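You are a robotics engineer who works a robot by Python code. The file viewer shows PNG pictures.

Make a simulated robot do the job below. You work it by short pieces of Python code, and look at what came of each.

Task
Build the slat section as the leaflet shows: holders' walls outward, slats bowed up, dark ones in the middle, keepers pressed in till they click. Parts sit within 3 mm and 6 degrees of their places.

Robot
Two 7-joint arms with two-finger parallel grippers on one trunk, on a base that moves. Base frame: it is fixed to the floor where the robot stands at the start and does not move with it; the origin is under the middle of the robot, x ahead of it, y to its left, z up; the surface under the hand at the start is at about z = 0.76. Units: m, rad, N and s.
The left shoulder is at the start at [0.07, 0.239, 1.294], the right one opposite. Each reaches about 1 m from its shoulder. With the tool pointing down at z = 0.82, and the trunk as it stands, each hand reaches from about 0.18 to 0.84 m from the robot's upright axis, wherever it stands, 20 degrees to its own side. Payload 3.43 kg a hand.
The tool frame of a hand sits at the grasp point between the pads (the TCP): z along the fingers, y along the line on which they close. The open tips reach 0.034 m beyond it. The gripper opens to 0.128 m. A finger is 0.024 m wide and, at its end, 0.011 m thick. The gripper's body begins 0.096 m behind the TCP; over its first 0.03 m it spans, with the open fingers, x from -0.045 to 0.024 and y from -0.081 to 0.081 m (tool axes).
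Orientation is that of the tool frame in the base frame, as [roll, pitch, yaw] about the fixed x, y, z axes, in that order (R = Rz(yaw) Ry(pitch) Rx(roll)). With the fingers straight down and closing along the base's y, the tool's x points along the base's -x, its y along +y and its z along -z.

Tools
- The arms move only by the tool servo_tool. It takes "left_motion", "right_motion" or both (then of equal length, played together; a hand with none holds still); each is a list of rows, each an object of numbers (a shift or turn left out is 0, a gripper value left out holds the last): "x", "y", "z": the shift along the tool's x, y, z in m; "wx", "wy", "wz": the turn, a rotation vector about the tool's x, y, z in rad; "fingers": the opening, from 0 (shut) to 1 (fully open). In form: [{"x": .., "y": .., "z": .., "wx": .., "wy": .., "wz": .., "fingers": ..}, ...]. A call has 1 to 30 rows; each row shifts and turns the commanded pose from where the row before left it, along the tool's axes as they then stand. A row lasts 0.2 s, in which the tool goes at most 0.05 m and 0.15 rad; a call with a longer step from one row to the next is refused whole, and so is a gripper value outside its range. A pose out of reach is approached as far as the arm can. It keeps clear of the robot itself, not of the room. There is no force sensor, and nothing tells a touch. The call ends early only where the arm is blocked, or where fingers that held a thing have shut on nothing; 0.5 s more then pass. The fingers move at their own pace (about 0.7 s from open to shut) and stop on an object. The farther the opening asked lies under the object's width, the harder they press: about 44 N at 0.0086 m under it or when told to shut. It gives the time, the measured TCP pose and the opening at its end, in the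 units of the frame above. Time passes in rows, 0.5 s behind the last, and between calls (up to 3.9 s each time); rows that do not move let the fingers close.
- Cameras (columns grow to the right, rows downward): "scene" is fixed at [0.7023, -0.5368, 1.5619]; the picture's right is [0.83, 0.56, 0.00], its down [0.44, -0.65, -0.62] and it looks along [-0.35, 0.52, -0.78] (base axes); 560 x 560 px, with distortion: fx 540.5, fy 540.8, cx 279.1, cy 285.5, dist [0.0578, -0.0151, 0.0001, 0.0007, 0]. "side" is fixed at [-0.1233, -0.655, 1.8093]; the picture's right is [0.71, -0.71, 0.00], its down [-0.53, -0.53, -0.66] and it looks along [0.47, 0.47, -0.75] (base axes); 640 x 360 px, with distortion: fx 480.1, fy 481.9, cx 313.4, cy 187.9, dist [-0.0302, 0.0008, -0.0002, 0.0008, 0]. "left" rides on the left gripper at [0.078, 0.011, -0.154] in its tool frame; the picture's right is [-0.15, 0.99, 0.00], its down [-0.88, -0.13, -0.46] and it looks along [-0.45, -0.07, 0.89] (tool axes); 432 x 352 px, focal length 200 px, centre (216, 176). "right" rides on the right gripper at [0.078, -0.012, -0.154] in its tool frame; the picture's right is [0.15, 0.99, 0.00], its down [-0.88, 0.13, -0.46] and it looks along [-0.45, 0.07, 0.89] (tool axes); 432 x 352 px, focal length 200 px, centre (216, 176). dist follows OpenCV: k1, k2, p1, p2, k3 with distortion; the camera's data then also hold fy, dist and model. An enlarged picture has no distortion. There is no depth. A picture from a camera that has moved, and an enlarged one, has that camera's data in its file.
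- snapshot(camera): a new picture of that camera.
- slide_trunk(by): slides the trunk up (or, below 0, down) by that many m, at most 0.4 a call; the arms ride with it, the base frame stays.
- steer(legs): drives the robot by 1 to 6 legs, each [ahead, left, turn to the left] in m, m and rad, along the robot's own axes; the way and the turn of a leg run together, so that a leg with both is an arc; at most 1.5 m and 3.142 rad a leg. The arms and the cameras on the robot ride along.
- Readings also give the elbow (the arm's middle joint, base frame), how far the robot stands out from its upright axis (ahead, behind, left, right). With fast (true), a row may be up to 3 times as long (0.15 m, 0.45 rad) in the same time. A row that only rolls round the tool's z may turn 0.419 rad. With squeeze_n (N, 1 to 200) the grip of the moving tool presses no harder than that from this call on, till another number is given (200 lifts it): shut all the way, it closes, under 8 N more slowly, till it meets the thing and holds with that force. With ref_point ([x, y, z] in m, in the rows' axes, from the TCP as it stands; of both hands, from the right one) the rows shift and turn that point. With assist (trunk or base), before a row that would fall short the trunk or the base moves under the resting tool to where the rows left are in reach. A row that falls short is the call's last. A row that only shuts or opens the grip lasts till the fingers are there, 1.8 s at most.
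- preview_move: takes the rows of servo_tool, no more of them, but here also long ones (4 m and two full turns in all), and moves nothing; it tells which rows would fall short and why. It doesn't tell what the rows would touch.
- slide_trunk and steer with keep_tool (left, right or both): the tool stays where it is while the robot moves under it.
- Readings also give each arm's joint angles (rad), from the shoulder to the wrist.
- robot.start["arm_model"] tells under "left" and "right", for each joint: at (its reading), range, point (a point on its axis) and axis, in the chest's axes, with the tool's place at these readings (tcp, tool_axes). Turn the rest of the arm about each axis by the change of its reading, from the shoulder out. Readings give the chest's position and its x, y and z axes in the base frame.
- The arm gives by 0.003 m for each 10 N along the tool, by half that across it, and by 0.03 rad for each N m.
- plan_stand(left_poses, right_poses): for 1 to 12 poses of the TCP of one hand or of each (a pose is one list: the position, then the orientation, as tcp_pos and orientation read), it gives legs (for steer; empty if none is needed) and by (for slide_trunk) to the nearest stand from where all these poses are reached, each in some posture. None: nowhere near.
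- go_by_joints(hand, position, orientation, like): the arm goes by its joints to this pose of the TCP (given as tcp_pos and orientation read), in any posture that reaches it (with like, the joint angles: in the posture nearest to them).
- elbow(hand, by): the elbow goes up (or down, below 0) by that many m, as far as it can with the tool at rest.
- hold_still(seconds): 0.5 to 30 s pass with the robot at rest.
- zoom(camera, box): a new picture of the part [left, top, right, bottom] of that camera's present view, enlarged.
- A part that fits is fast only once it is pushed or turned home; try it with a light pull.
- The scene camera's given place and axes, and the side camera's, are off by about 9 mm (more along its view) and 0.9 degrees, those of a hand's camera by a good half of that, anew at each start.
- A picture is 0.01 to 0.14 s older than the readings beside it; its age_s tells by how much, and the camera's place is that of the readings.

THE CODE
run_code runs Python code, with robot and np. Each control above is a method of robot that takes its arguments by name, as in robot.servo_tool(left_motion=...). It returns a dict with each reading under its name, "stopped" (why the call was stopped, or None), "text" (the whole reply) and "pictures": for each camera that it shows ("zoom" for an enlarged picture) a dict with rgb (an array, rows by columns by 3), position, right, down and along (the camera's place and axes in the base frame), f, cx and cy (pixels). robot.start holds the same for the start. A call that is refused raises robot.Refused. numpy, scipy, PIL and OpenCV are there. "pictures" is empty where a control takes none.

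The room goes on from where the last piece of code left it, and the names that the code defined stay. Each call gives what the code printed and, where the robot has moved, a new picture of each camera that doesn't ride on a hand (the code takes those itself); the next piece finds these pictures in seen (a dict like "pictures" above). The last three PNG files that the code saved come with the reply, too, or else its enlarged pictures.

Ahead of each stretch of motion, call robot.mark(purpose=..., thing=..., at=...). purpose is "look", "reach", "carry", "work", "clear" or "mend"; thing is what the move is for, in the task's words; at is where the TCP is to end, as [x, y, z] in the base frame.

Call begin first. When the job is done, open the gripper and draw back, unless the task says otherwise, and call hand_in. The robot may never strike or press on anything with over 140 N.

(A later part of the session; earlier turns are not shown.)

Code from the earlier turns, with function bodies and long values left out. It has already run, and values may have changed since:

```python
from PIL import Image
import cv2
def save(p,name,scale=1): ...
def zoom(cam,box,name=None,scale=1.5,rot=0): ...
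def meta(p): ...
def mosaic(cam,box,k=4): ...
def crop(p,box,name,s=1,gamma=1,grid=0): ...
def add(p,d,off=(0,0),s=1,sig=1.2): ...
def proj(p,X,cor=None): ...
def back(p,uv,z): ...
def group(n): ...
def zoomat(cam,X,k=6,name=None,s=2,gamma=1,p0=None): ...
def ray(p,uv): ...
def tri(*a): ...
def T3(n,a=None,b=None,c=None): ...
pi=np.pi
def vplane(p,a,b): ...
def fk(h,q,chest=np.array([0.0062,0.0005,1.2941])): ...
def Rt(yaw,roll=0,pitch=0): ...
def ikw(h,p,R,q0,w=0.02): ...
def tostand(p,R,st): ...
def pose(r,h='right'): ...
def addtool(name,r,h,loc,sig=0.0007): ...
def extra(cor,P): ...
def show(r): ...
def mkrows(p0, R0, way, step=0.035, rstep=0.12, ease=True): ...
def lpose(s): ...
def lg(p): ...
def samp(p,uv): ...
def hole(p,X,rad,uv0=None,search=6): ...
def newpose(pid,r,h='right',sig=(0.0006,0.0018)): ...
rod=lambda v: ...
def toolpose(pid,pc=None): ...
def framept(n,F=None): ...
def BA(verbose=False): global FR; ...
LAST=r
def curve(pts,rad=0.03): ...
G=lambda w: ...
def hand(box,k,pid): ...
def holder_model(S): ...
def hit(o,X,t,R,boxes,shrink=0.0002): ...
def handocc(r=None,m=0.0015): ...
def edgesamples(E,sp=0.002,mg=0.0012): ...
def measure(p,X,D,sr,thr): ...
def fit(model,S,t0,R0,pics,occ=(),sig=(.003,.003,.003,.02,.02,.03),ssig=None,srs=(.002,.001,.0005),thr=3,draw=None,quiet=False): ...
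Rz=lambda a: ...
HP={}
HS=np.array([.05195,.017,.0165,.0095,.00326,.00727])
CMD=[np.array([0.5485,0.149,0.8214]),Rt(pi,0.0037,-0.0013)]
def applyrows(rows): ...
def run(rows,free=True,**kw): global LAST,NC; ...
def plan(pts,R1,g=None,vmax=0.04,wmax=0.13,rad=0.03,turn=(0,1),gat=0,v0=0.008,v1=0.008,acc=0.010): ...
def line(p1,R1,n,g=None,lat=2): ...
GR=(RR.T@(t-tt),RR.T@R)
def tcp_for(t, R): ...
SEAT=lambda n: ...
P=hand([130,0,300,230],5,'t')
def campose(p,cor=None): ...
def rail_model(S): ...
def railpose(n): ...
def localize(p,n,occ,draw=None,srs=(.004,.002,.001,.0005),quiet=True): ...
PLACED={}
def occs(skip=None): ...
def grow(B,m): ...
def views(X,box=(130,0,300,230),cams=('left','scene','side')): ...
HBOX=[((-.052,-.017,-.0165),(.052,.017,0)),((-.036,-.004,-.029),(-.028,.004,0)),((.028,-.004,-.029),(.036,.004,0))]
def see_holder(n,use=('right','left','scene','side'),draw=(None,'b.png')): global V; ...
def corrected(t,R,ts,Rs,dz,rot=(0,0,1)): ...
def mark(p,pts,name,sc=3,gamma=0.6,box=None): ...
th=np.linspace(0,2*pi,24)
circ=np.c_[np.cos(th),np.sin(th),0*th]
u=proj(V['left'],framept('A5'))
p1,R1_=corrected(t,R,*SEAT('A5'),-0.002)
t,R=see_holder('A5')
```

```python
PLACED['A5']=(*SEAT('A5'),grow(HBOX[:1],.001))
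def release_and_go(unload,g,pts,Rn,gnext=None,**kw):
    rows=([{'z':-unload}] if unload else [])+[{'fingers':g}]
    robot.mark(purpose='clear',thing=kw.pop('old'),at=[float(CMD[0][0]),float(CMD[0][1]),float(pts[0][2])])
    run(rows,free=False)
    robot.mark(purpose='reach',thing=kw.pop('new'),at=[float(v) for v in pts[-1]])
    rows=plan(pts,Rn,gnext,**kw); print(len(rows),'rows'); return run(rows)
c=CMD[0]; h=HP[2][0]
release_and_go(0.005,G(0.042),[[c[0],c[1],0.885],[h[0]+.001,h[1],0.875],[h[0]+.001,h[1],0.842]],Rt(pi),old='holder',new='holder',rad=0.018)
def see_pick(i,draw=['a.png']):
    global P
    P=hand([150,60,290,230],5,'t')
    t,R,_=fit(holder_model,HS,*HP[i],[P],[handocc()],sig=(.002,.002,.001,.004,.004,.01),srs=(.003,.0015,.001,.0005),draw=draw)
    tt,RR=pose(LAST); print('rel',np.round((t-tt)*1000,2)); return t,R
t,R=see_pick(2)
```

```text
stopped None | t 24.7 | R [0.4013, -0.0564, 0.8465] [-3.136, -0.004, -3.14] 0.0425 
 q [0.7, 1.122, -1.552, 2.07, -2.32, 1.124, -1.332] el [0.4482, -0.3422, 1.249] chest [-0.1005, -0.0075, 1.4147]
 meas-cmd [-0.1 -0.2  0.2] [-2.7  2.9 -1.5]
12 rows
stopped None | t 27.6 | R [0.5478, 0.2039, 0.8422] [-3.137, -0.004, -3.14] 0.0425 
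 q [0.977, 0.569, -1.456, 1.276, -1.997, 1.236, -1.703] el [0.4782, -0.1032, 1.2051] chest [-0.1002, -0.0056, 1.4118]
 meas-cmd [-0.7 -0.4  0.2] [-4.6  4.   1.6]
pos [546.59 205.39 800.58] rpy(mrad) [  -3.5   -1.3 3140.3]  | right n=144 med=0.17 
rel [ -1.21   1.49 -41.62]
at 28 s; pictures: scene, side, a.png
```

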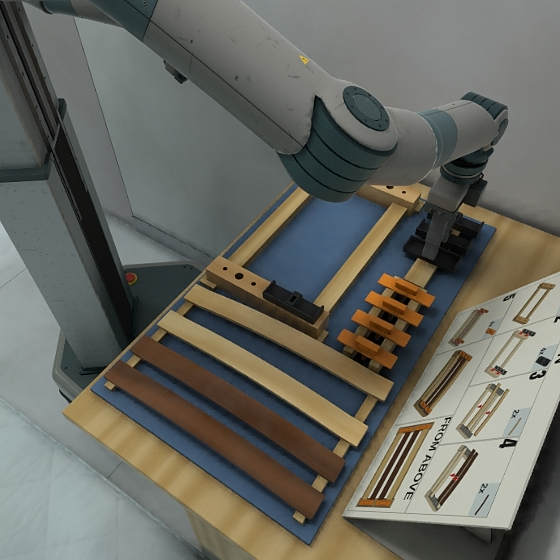

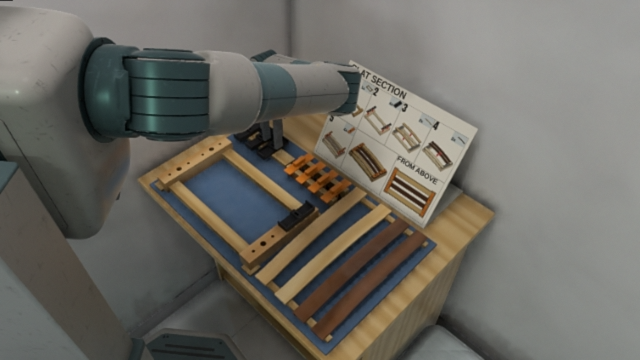

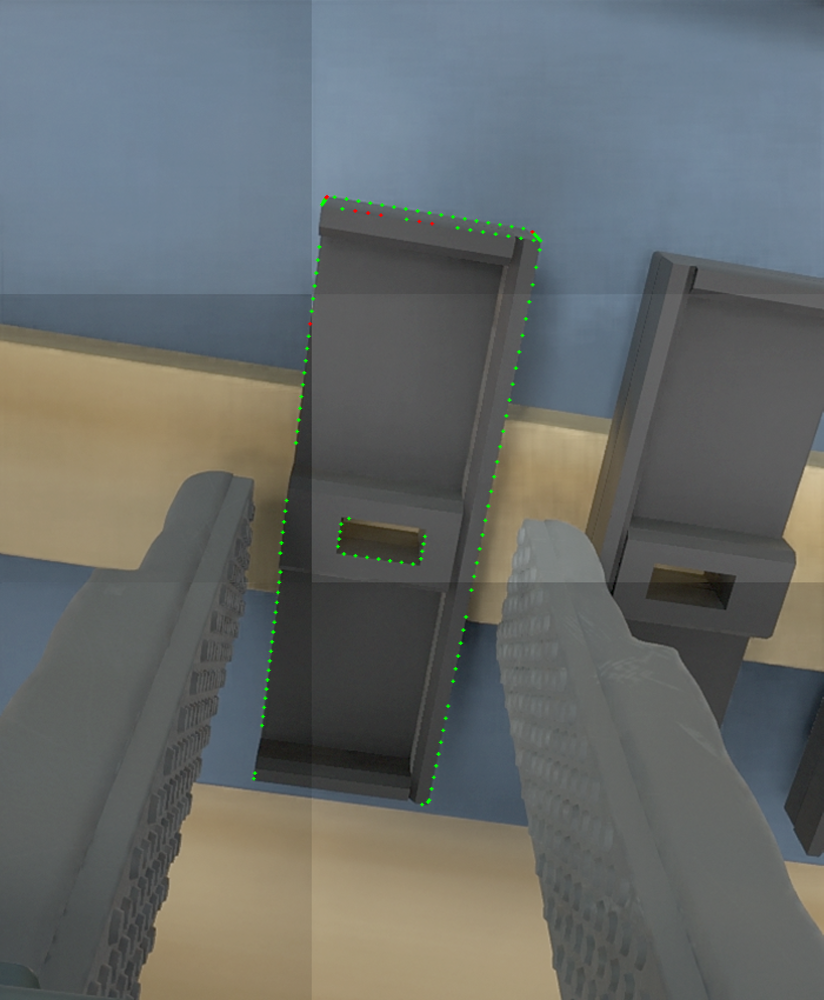

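```python
def grip_holder(i,t):
    global GR
    tt,RR=pose(LAST); d=(t-tt)-[-0.0013,0.0004,-0.0225]
    run(line(CMD[0]+d,CMD[1],3)+[{'fingers':0.0}],free=False)
    t,R=see_pick(i,None); tt,RR=pose(LAST); GR=(RR.T@(t-tt),RR.T@R)
    return 0.031<LAST['right_grip_width']<0.036 and not LAST['stopped']
if grip_holder(2,t):
    pt,Rr=tcp_for(*SEAT('B5')); print(pt)
    robot.mark(purpose='carry',thing='holder',at=pt.tolist())
    c=CMD[0]
    rows=plan([[c[0],c[1],0.88],[pt[0],pt[1],0.88],pt+[0,0,0.016]],Rr,turn=(0.2,0.8),rad=0.022)
    pv=robot.preview_move(right_motion=rows)['text']; print(len(rows),pv)
    if pv.startswith('every'):
        run(rows); t,R=see_holder('B5',use=('right','left'),draw=('a.png','b.png'))
```

```text
stopped None | t 29.2 | R [0.5487, 0.2043, 0.8239] [-3.137, -0.002, -3.14] 0.0335 
 q [0.958, 0.545, -1.461, 1.222, -2.004, 1.203, -1.724] el [0.4719, -0.0924, 1.1963] chest [-0.1004, -0.0055, 1.4118]
 meas-cmd [ 0.2 -1.   1. ] [-3.7  1.2  1.3]
pos [547.07 205.82 800.  ] rpy(mrad) [  -4.3   -0.1 3141.2]  | right n=145 med=0.24 
rel [ -1.63   1.52 -23.9 ]
[0.40198914 0.31289489 0.84990227]
9 every row is in reach
stopped None | t 31.5 | R [0.4016, 0.3153, 0.8673] [-3.136, -0.002, -3.14] 0.0335 
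 q [0.997, 0.337, -1.503, 1.401, -2.087, 1.365, -1.353] el [0.4457, -0.0106, 1.1867] chest [-0.1005, -0.0044, 1.4133]
 meas-cmd [-0.4  2.4  1.4] [3.3 0.1 0.1]
right [-0.4  0.8  2.6] left [-2.   0.7 -0.8] 
pos [400.38 315.29 841.42] rpy(mrad) [  -4.1   -5.9 3140.7]  | right n=136 med=0.19 
pos [400.34 315.35 842.49] rpy(mrad) [  -3.3   -2.  3140.3]  | left n=149 med=0.33 
pos [400.34 315.26 841.92] rpy(mrad) [ -11.1  -12.7 3140.5]  | right n=135 med=0.25 | left n=150 med=0.62 
ERR [-0.02  0.94 15.93] [11.1 12.6 -0.7]
at 31 s; pictures: scene, side, a.png, b.png
```

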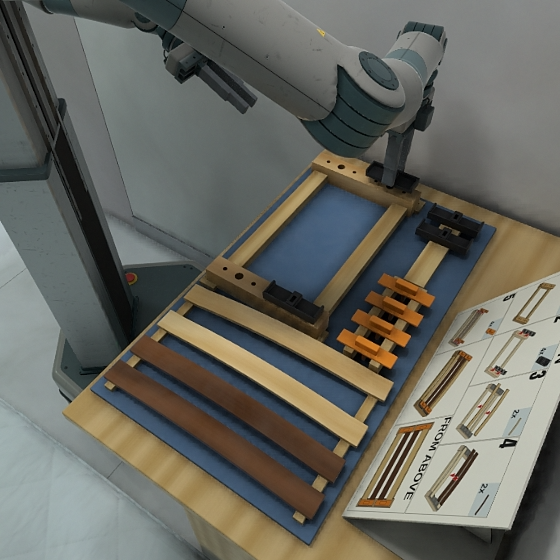

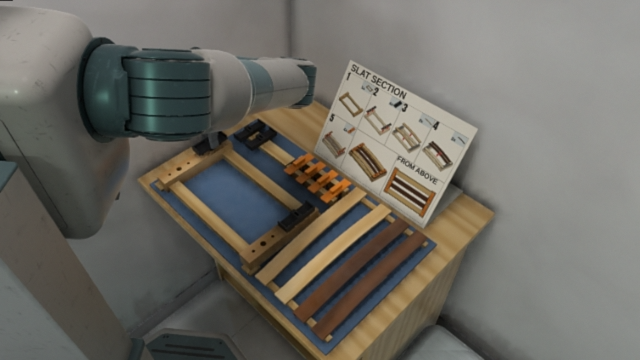

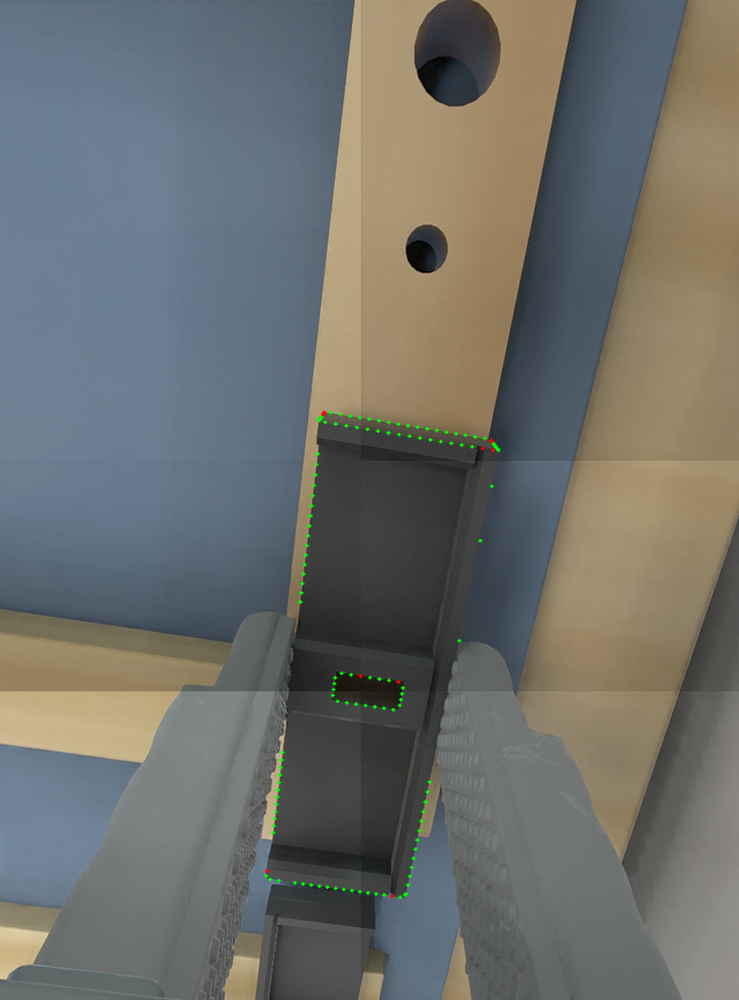

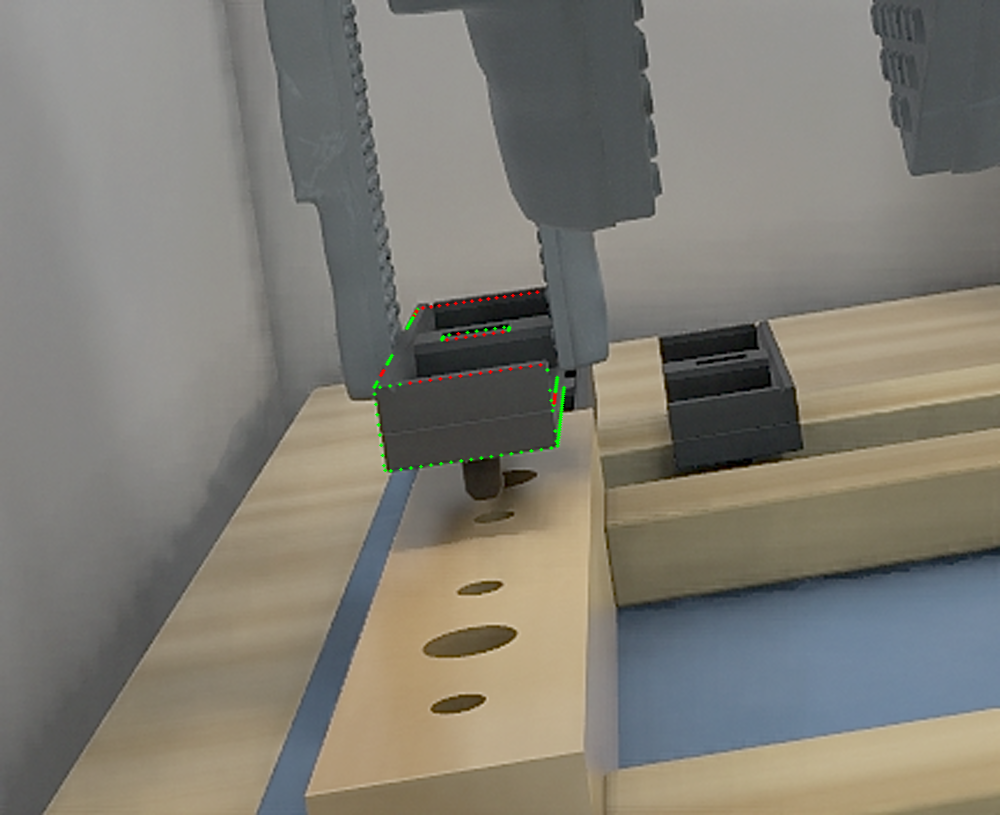

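```python
def seat_holder(n,t,R,use,force=False):
    ts,Rs=SEAT(n)
    if not force:
        run(line(*corrected(t,R,ts,Rs,0.0125),1),free=False)
        t,R=see_holder(n,use,draw=(None,'a.png'))
    e=(t-ts)[:2]
    if np.linalg.norm(e)<0.0013 or force:
        p1,R1_=corrected(t,R,ts,Rs,-0.004); p1[:2]+=0.3*e
        robot.mark(purpose='work',thing='holder',at=p1.tolist())
        run(line(p1,R1_,5,lat=5),free=False)
        t,R=see_holder(n,use)
    return t,R
t,R=seat_holder('B5',t,R,('right','left','scene'))
```

```text
stopped None | t 32.4 | R [0.4033, 0.3117, 0.8626] [-3.137, -0.002, -3.14] 0.0335 
 q [0.991, 0.34, -1.504, 1.4, -2.091, 1.358, -1.356] el [0.4466, -0.0125, 1.1866] chest [-0.1006, -0.0043, 1.4133]
 meas-cmd [ 1.4 -0.7 -0.1] [ 3.7  0.1 -0.6]
right [ 0.1  0.3 -0.2] left [-2.1  0.6 -0.8] scene [ 0.1 -0.   0. ] 
pos [401.33 313.5  837.99] rpy(mrad) [  -5.5   -5.3 3141.2]  | right n=145 med=0.30 
pos [401.9  313.59 839.13] rpy(mrad) [  -4.5   -2.  3141.3]  | left n=139 med=0.38 
pos [401.27 313.51 839.43] rpy(mrad) [ -11.1   -3.5 3141.4]  | right n=127 med=0.63 | left n=140 med=0.43 | scene n=132 med=0.43 
ERR [ 0.9  -0.81 13.44] [11.1  3.5  0.2]
stopped None | t 33.6 | R [0.4022, 0.3143, 0.8491] [-3.136, -0.002, -3.14] 0.0335 
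 q [0.977, 0.326, -1.511, 1.365, -2.1, 1.337, -1.368] el [0.4394, -0.0077, 1.1802] chest [-0.1013, -0.0046, 1.4124]
 meas-cmd [0.9 1.4 3.8] [ 2.7  0.1 -0.4]
right [ 0.2 -1.2  1.4] left [-1.4  0.   0.2] scene [ 0.1 -0.   0. ] 
pos [399.98 313.97 824.96] rpy(mrad) [   -4.3    -5.1 -3141.5]  | right n=145 med=0.21 
pos [401.5  314.17 825.97] rpy(mrad) [   -3.5    -0.7 -3141.3]  | left n=139 med=0.28 
pos [399.92 313.95 826.38] rpy(mrad) [ -11.7   -1.1 3141.4]  | right n=121 med=0.63 | left n=140 med=0.31 | scene n=136 med=0.32 
ERR [-0.45 -0.37  0.39] [11.7  1.1  0.3]
at 34 s; pictures: scene, side, a.png, b.png
```

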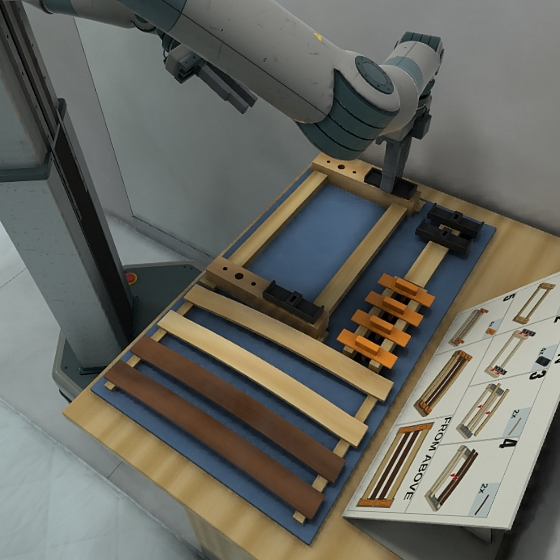

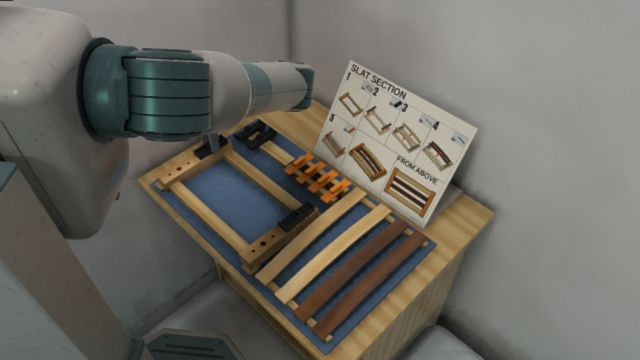

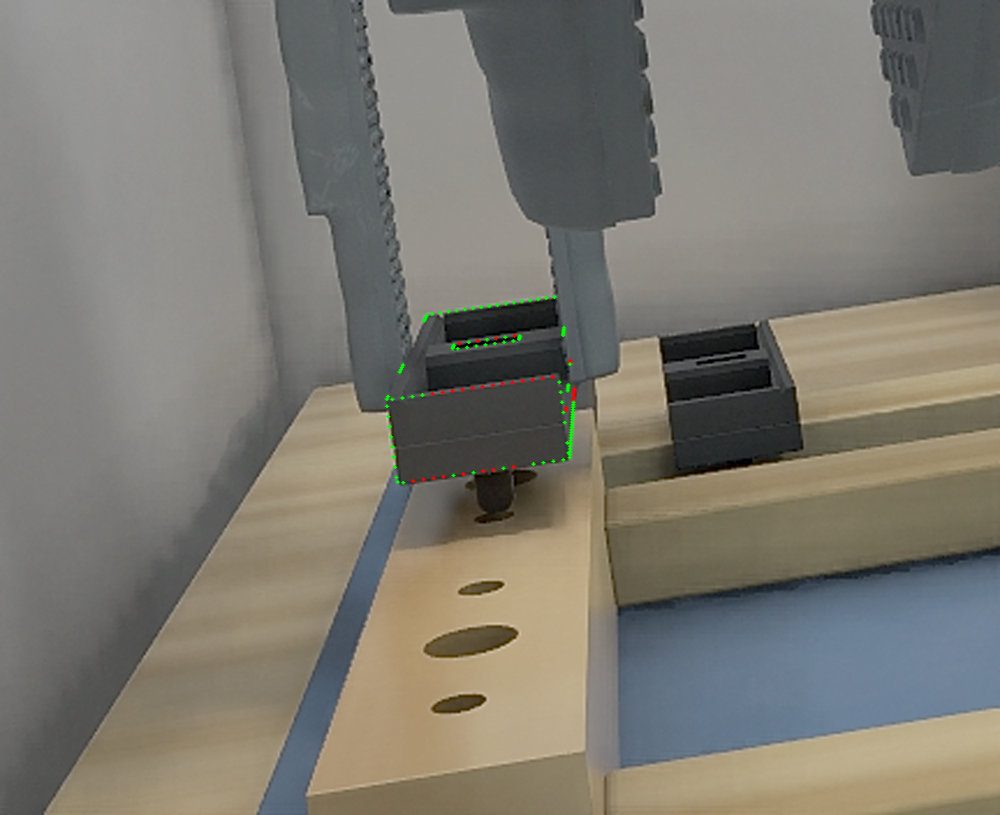

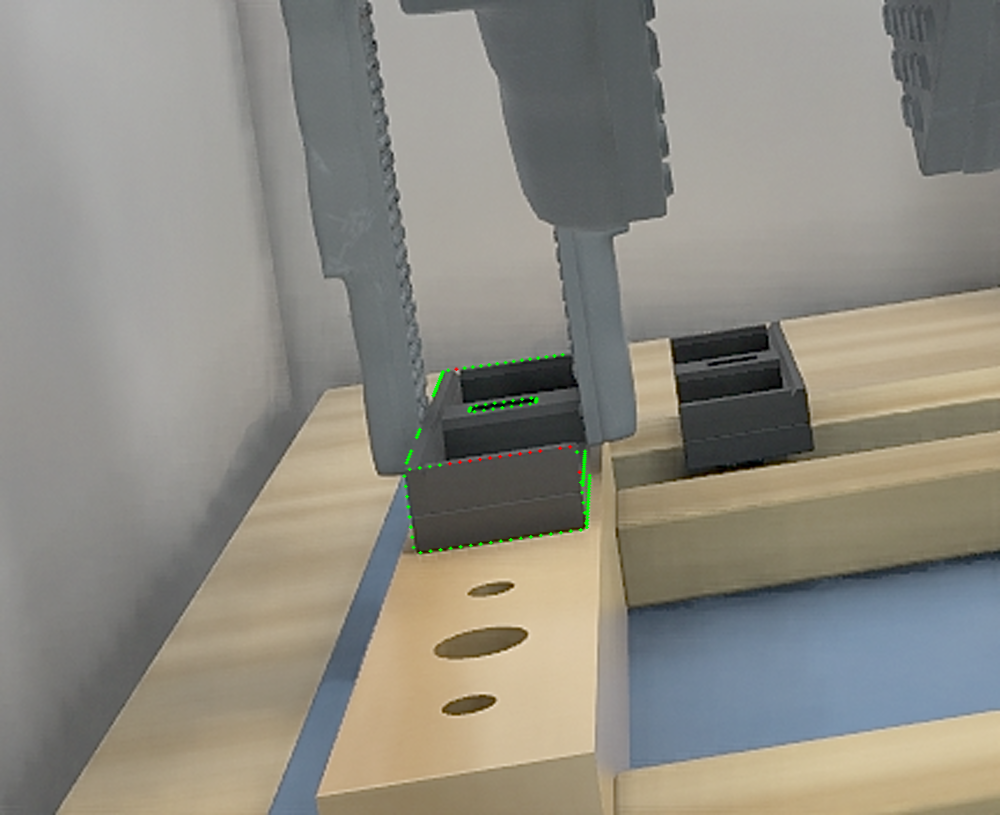

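```python
PLACED['B5']=(*SEAT('B5'),grow(HBOX[:1],.001))
c=CMD[0]; h=HP[3][0]
release_and_go(0.003,G(0.042),[[c[0],c[1],0.882],[h[0],h[1],0.875],[h[0],h[1],0.842]],Rt(pi),old='holder',new='holder',rad=0.018)
t,R=see_pick(3,None)
if np.linalg.norm((t-pose(LAST)[0])[:2]-[-.0013,.0004])<0.003 and grip_holder(3,t):
    pt,Rr=tcp_for(*SEAT('A2')); print(pt)
    robot.mark(purpose='carry',thing='holder',at=pt.tolist())
    c=CMD[0]
    rows=plan([[c[0],c[1],0.875],[pt[0],pt[1],0.892],pt+[0,0,0.016]],Rr,turn=(0.2,0.8),rad=0.022)
    pv=robot.preview_move(right_motion=rows)['text']; print(len(rows),pv)
    if pv.startswith('every'):
        run(rows); t,R=see_holder('A2',use=('right','left','side'),draw=('a.png','b.png','c.png'))
```

```text
stopped None | t 34.9 | R [0.4015, 0.313, 0.8489] [-3.134, -0.001, -3.139] 0.0422 
 q [0.977, 0.328, -1.513, 1.365, -2.1, 1.337, -1.367] el [0.4402, -0.0077, 1.1806] chest [-0.1016, -0.0044, 1.4137]
 meas-cmd [0.2 0.1 0.6] [ 0.7 -0.9  0.6]
8 rows
stopped None | t 37.0 | R [0.5501, 0.2565, 0.8428] [-3.138, 0.002, -3.141] 0.0422 
 q [1.019, 0.442, -1.473, 1.115, -1.972, 1.232, -1.735] el [0.4701, -0.0467, 1.2039] chest [-0.1011, -0.0046, 1.4137]
 meas-cmd [ 2.6 -2.7  0.8] [-3.6 -2.   0.6]
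pos [546.2  260.51 799.8 ] rpy(mrad) [-0.3 -0.3 -1. ]  | right n=140 med=0.18 
rel [ -3.9    4.01 -43.  ]
at 37 s; pictures: scene, side, 390_zoom.png, 391_zoom.png, 392_zoom.png
```

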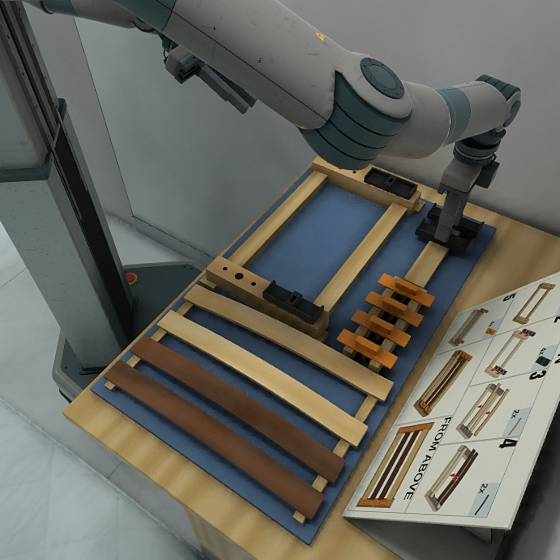

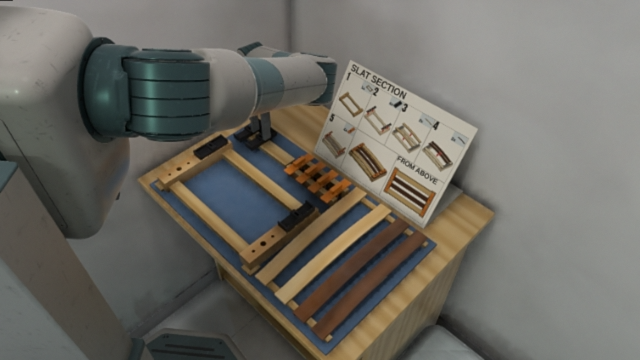

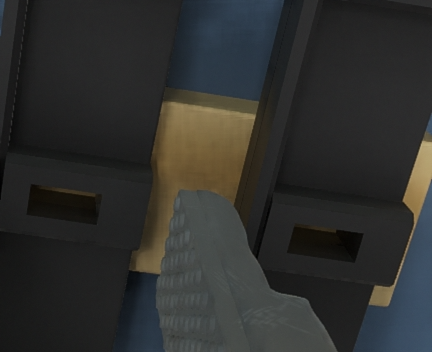

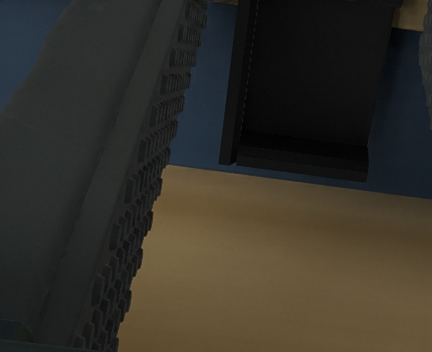

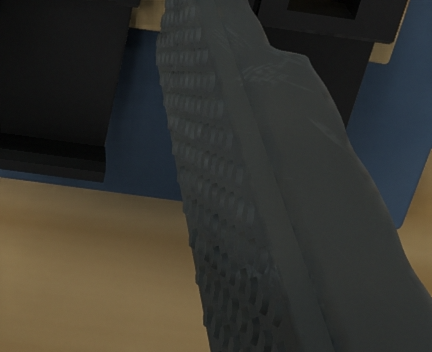

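```python
def relax(): 
    d=0.4*(pose(LAST)[0]-CMD[0]); d[2]=0; return d
def grip_holder(i,t):
    global GR
    tt,RR=pose(LAST); d=(t-tt)-RR@[0.0013,0.0007,0.0222]+relax()
    run(line(CMD[0]+d,CMD[1],4,lat=4)+[{'fingers':0.0}],free=False)
    t,R=see_pick(i,None); tt,RR=pose(LAST); GR=(RR.T@(t-tt),RR.T@R)
    return 0.031<LAST['right_grip_width']<0.036 and not LAST['stopped']
if grip_holder(3,t):
    pt,Rr=tcp_for(*SEAT('A2')); print(pt)
    robot.mark(purpose='carry',thing='holder',at=pt.tolist())
    c=CMD[0]
    rows=plan([[c[0],c[1],0.875],[pt[0],pt[1],0.892],pt+[0,0,0.0145]],Rr,turn=(0.2,0.8),rad=0.022,v1=0.002,acc=0.006)
    pv=robot.preview_move(right_motion=rows)['text']; print(len(rows),pv)
    if pv.startswith('every'):
        run(rows); t,R=see_holder('A2',use=('right','left','side'),draw=('a.png','b.png','c.png'))
```

```text
stopped None | t 38.7 | R [0.5469, 0.2617, 0.8213] [3.137, -0.004, -3.141] 0.0333 
 q [0.995, 0.412, -1.475, 1.049, -1.97, 1.192, -1.766] el [0.4595, -0.0363, 1.1973] chest [-0.1012, -0.0046, 1.4137]
 meas-cmd [ 0.8  0.4 -0. ] [5.1 4.3 0.5]
pos [548.32 261.88 800.08] rpy(mrad) [4.1 7.2 1.1]  | right n=137 med=0.19 
rel [  1.42   0.18 -21.22]
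[ 0.28249329 -0.05590249  0.84719809]
18 every row is in reach
stopped None | t 43.0 | R [0.2825, -0.0579, 0.8596] [-3.141, 0.006, -3.14] 0.0333 
 q [0.583, 1.051, -1.616, 2.325, -2.581, 1.309, -1.019] el [0.4318, -0.3352, 1.2113] chest [-0.1016, -0.0064, 1.4134]
 meas-cmd [ 0.  -2.  -2.1] [-1.1 -2.8  2.5]
right [-1.8  0.5  0.7] left [1.  0.8 0.1] side [-0.  -0.2 -0.1] 
pos [285.14 -57.08 838.1 ] rpy(mrad) [-0.8  0.3  3.2]  | right n=158 med=0.23 
pos [282.79 -57.01 838.79] rpy(mrad) [-1.4 -1.4  3.2]  | left n=116 med=0.47 
pos [285.12 -57.09 838.69] rpy(mrad) [-3.3  9.9  3.6]  | right n=156 med=0.36 | left n=90 med=0.64 | side n=42 med=0.51 
ERR [ 1.05 -1.28 12.69] [-3.3  9.9  4.1]
at 43 s; pictures: scene, side, a.png, b.png, c.png
```

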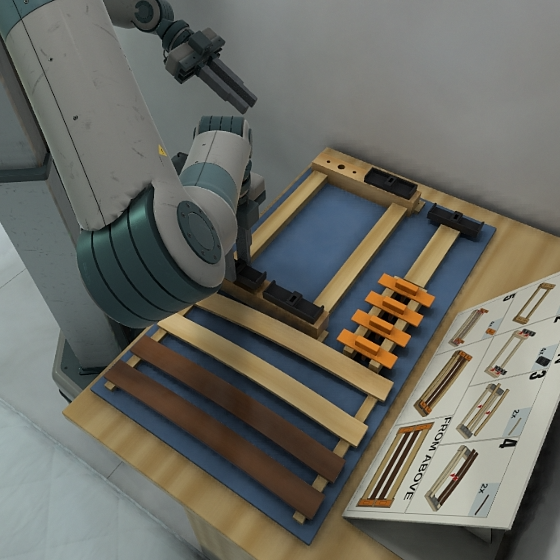

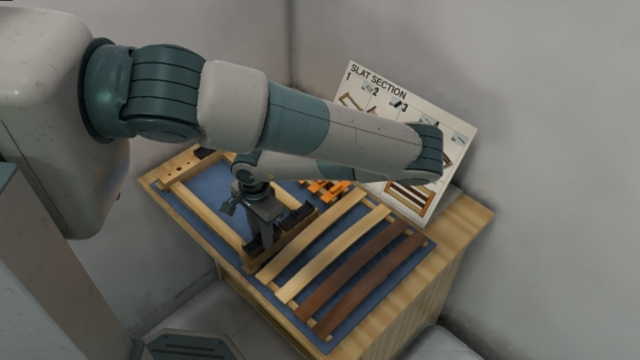

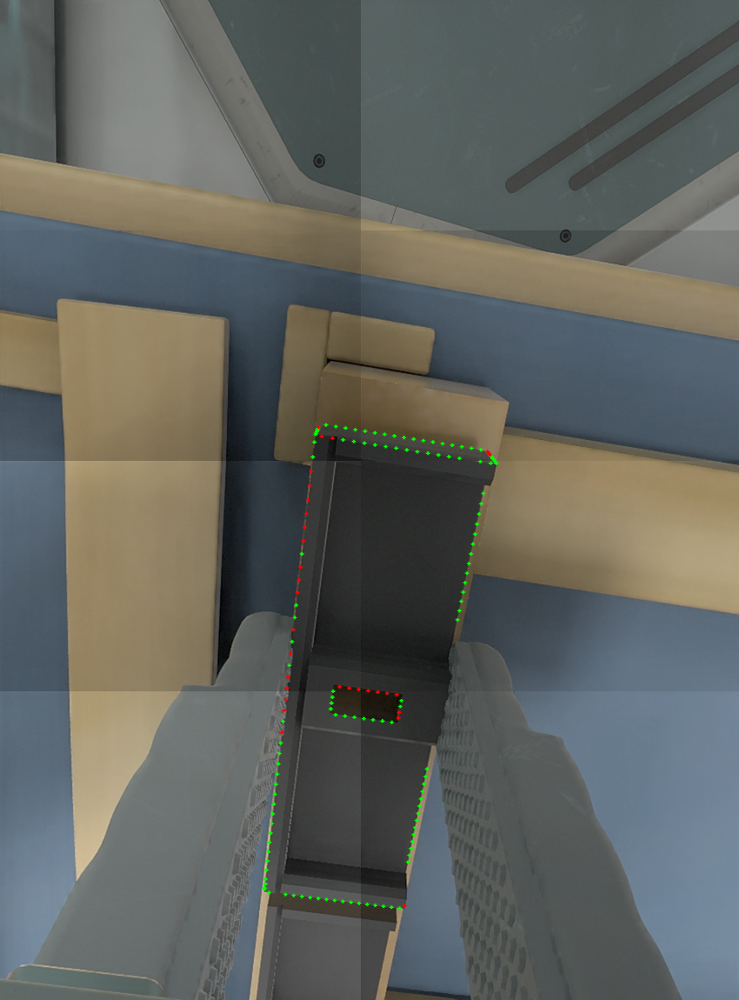

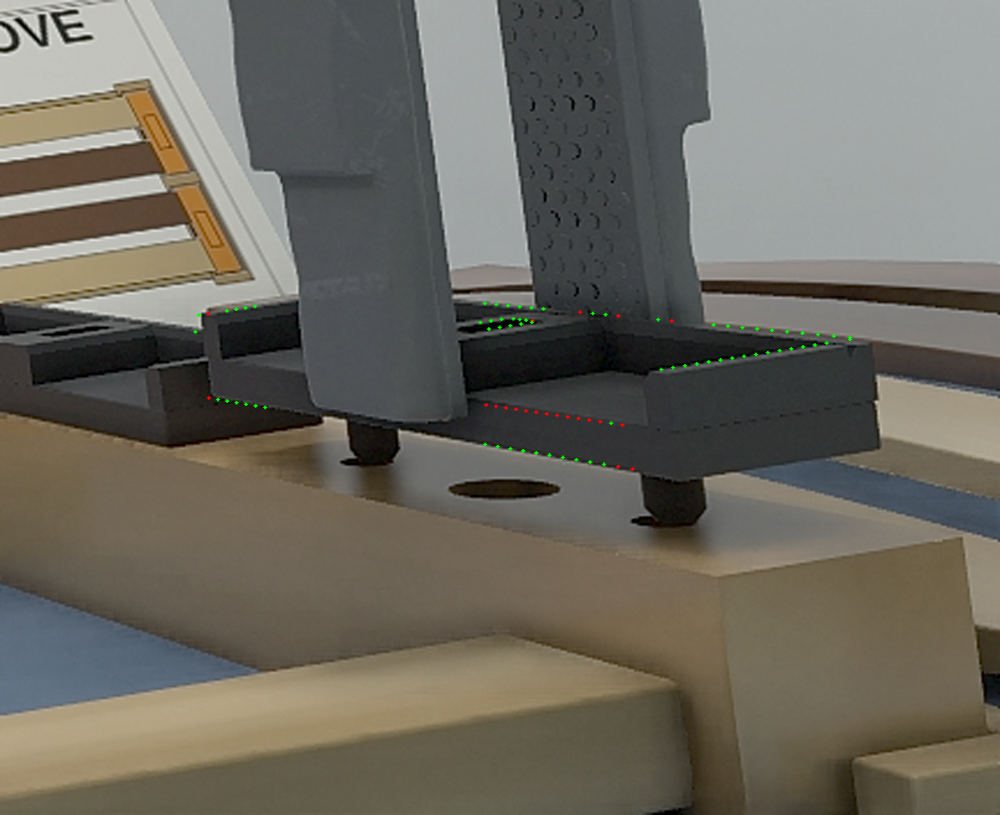

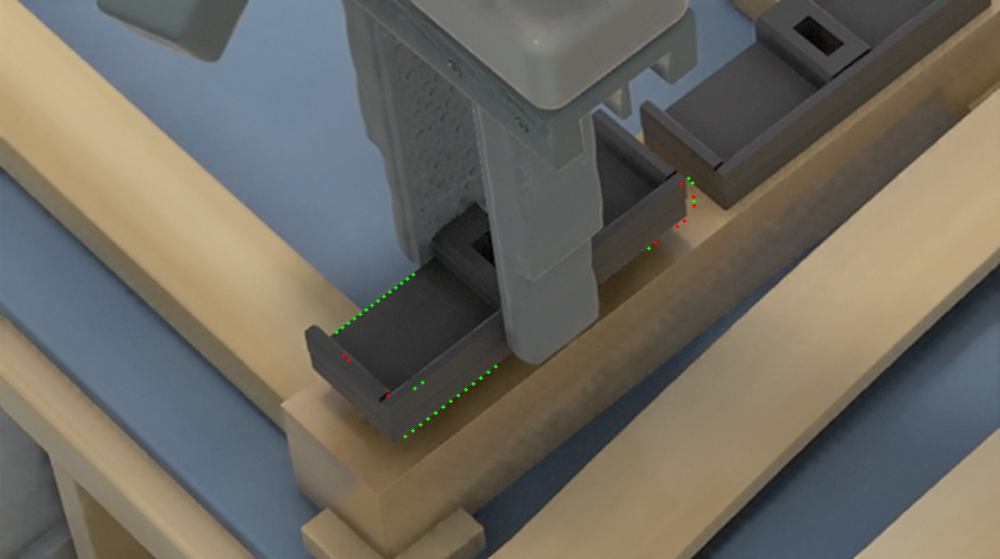

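```python
t,R,_=fit(holder_model,HS,t-[0.002,0,0],Rz(0.003),[V['left'],V['side']],[handocc(m=.003)]+occs(),sig=(.002,.002,.002,.01,.01,.01),srs=(.002,.001,.0005),draw=['a.png','b.png'])
print((t-SEAT('A2')[0])*1000)
```

```text
pos [282.81 -57.03 839.03] rpy(mrad) [5.1 9.8 5.7]  | left n=112 med=0.34 | side n=82 med=0.21 
[-1.25965874 -1.21664415 13.04239461]
at 43 s; pictures: a.png, b.png
```

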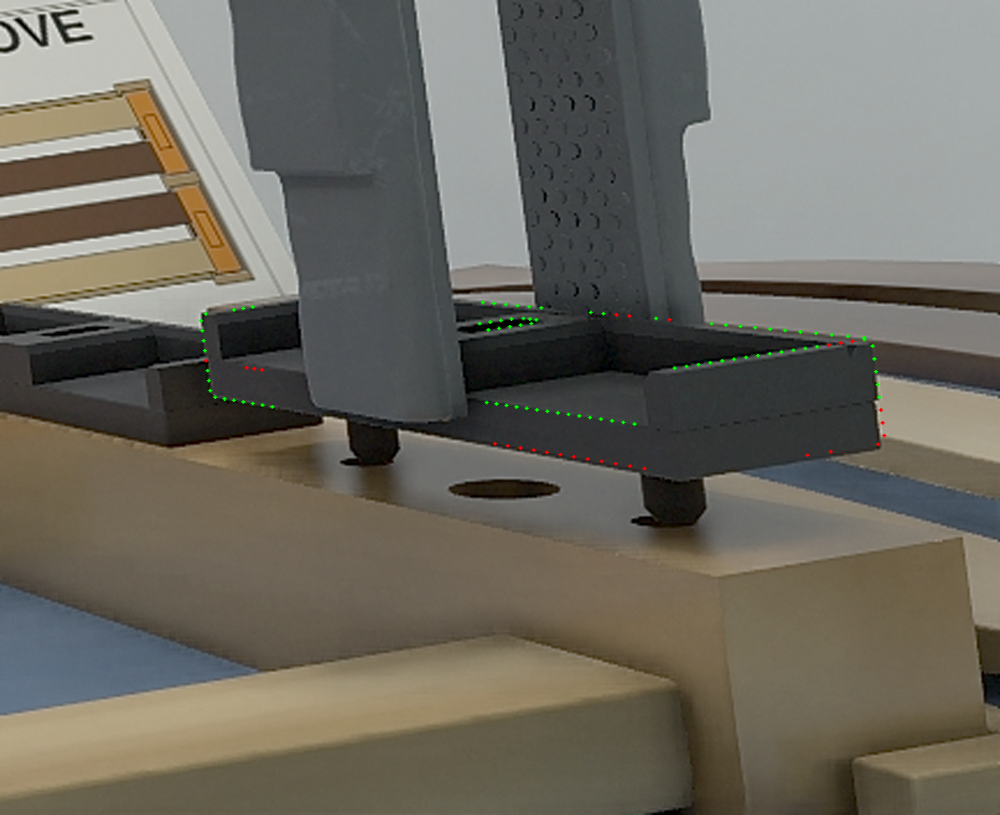

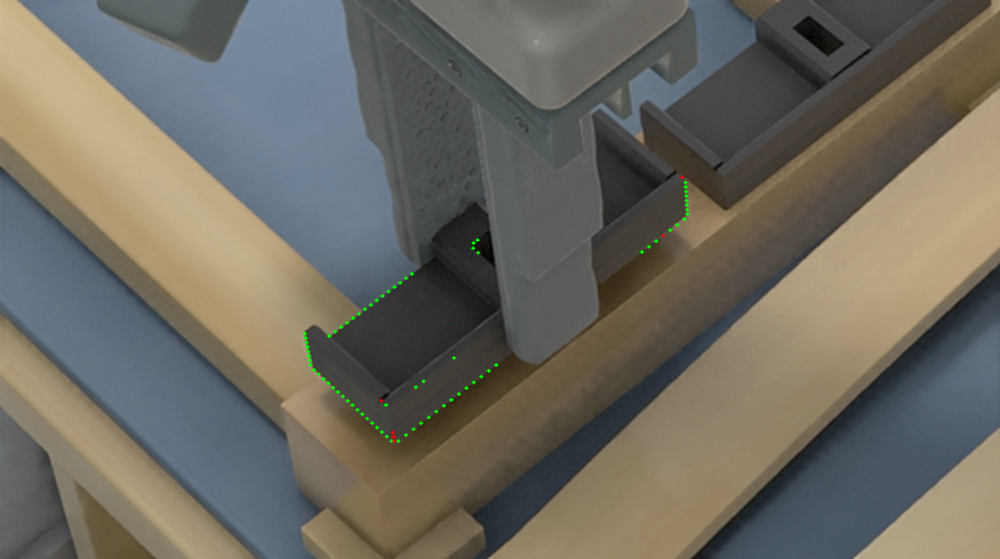

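```python
def seat_holder(n,t,R,use,tol=0.001):
    ts,Rs=SEAT(n)
    if np.linalg.norm((t-ts)[:2])>tol or t[2]-ts[2]>0.015:
        p1,R1_=corrected(t,R,ts,Rs,0.0125); run(line(p1+relax(),R1_,1),free=False)
        t,R=see_holder(n,use,draw=('a.png',))
    e=(t-ts)[:2]
    if np.linalg.norm(e)<0.0013:
        p1,R1_=corrected(t,R,ts,Rs,-0.004); p1[:2]+=0.3*e
        robot.mark(purpose='work',thing='holder',at=p1.tolist())
        run(line(p1,R1_,5,lat=5),free=False)
        t,R=see_holder(n,use,draw=('b.png',))
    return t,R
t,R=seat_holder('A2',t,R,('left','side'))
```

```text
stopped None | t 43.4 | R [0.2837, -0.0577, 0.8592] [-3.142, 0.003, 3.137] 0.0333 
 q [0.583, 1.052, -1.614, 2.323, -2.578, 1.307, -1.016] el [0.431, -0.3381, 1.211] chest [-0.1016, -0.0064, 1.4134]
 meas-cmd [-0.1 -2.  -1.6] [0.1 0.6 2.1]
left [1.  0.8 0.1] side [-0.  -0.2 -0.1] 
pos [283.72 -56.74 839.08] rpy(mrad) [-0.8 -1.  -4. ]  | left n=122 med=0.55 
pos [284.34 -56.17 838.19] rpy(mrad) [ 0.1 -0.4 -4.8]  | side n=78 med=0.18 
pos [283.95 -56.97 839.26] rpy(mrad) [ 9.5  7.9 -2. ]  | left n=122 med=0.50 | side n=78 med=0.24 
ERR [-0.12 -1.16 13.26] [ 9.5  7.9 -1.6]
stopped None | t 44.6 | R [0.283, -0.0555, 0.8469] [-3.136, 0.004, 3.136] 0.0333 
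 q [0.572, 1.035, -1.616, 2.286, -2.585, 1.29, -1.021] el [0.4294, -0.3335, 1.2065] chest [-0.1023, -0.006, 1.4131]
 meas-cmd [-0.8 -0.6  3.3] [-5.9 -0.3 -0.5]
left [-0.3 -0.9  0.7] side [-0.  -0.3 -0.2] 
pos [285.02 -53.53 825.98] rpy(mrad) [-5.4  0.3 -6.6]  | left n=109 med=0.25 
pos [284.46 -54.74 825.75] rpy(mrad) [-6.2 -0.7 -8. ]  | side n=72 med=0.14 
pos [284.44 -54.97 825.97] rpy(mrad) [ 8.3  3.4 -5. ]  | left n=103 med=0.53 | side n=71 med=0.34 
ERR [ 0.37  0.84 -0.03] [ 8.3  3.4 -4.6]
at 45 s; pictures: scene, side, a.png, b.png
```

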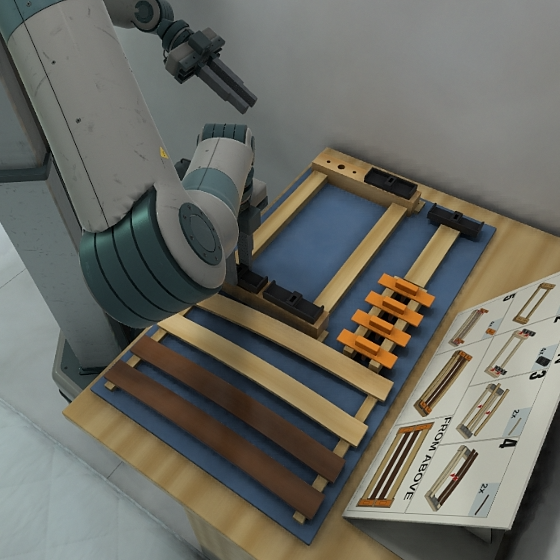

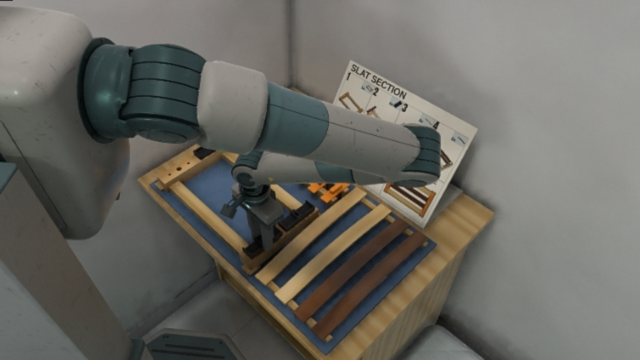

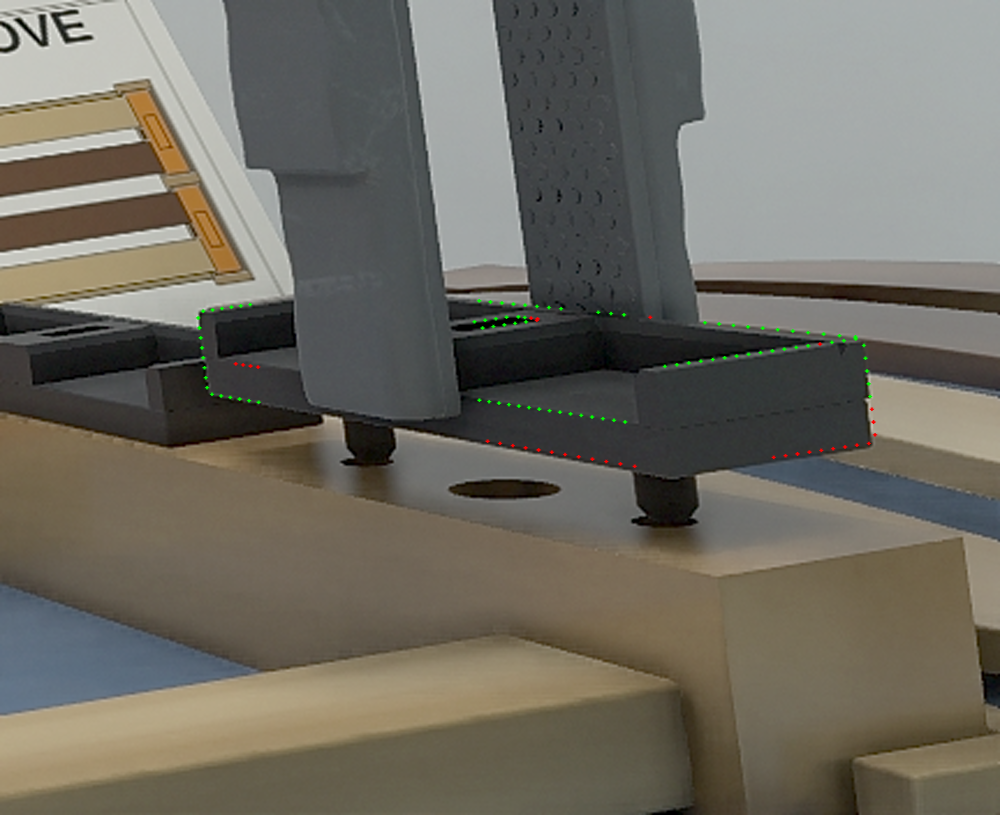

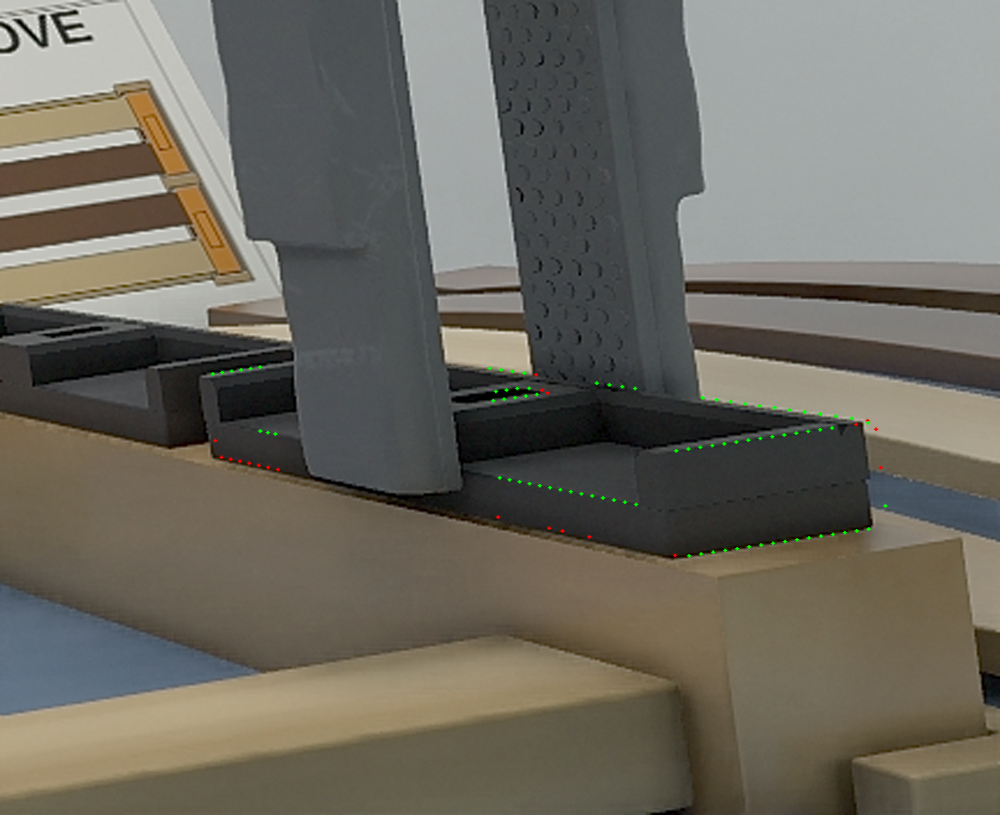

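```python
PLACED['A2']=(*SEAT('A2'),grow(HBOX[:1],.001))
c=CMD[0]; h=HP[4][0]
release_and_go(0.003,G(0.042),[[c[0],c[1],0.885],[h[0],h[1],0.875],[h[0],h[1],0.842]],Rt(pi),old='holder',new='holder',rad=0.018,v1=0.004,acc=0.008)
t,R=see_pick(4)
```

```text
stopped None | t 45.8 | R [0.2842, -0.0546, 0.8464] [3.14, 0.01, 3.134] 0.0426 
 q [0.567, 1.035, -1.616, 2.288, -2.599, 1.29, -1.016] el [0.4297, -0.3337, 1.2047] chest [-0.1006, -0.0066, 1.414]
 meas-cmd [ 0.4  0.3 -0.2] [ 1.2 -6.4 -2.5]
17 rows
stopped None | t 50.1 | R [0.5461, 0.3148, 0.8423] [3.136, 0.0, 3.134] 0.0426 
 q [1.037, 0.295, -1.445, 0.911, -1.963, 1.229, -1.794] el [0.4452, 0.0129, 1.2028] chest [-0.0994, -0.0044, 1.4118]
 meas-cmd [-1.4  0.4  0.3] [ 5.6 -0.  -7.6]
pos [547.67 315.11 799.76] rpy(mrad) [-1.3  4.7 -0.4]  | right n=146 med=0.22 
rel [  1.57   0.31 -42.54]
at 50 s; pictures: scene, side, a.png
```

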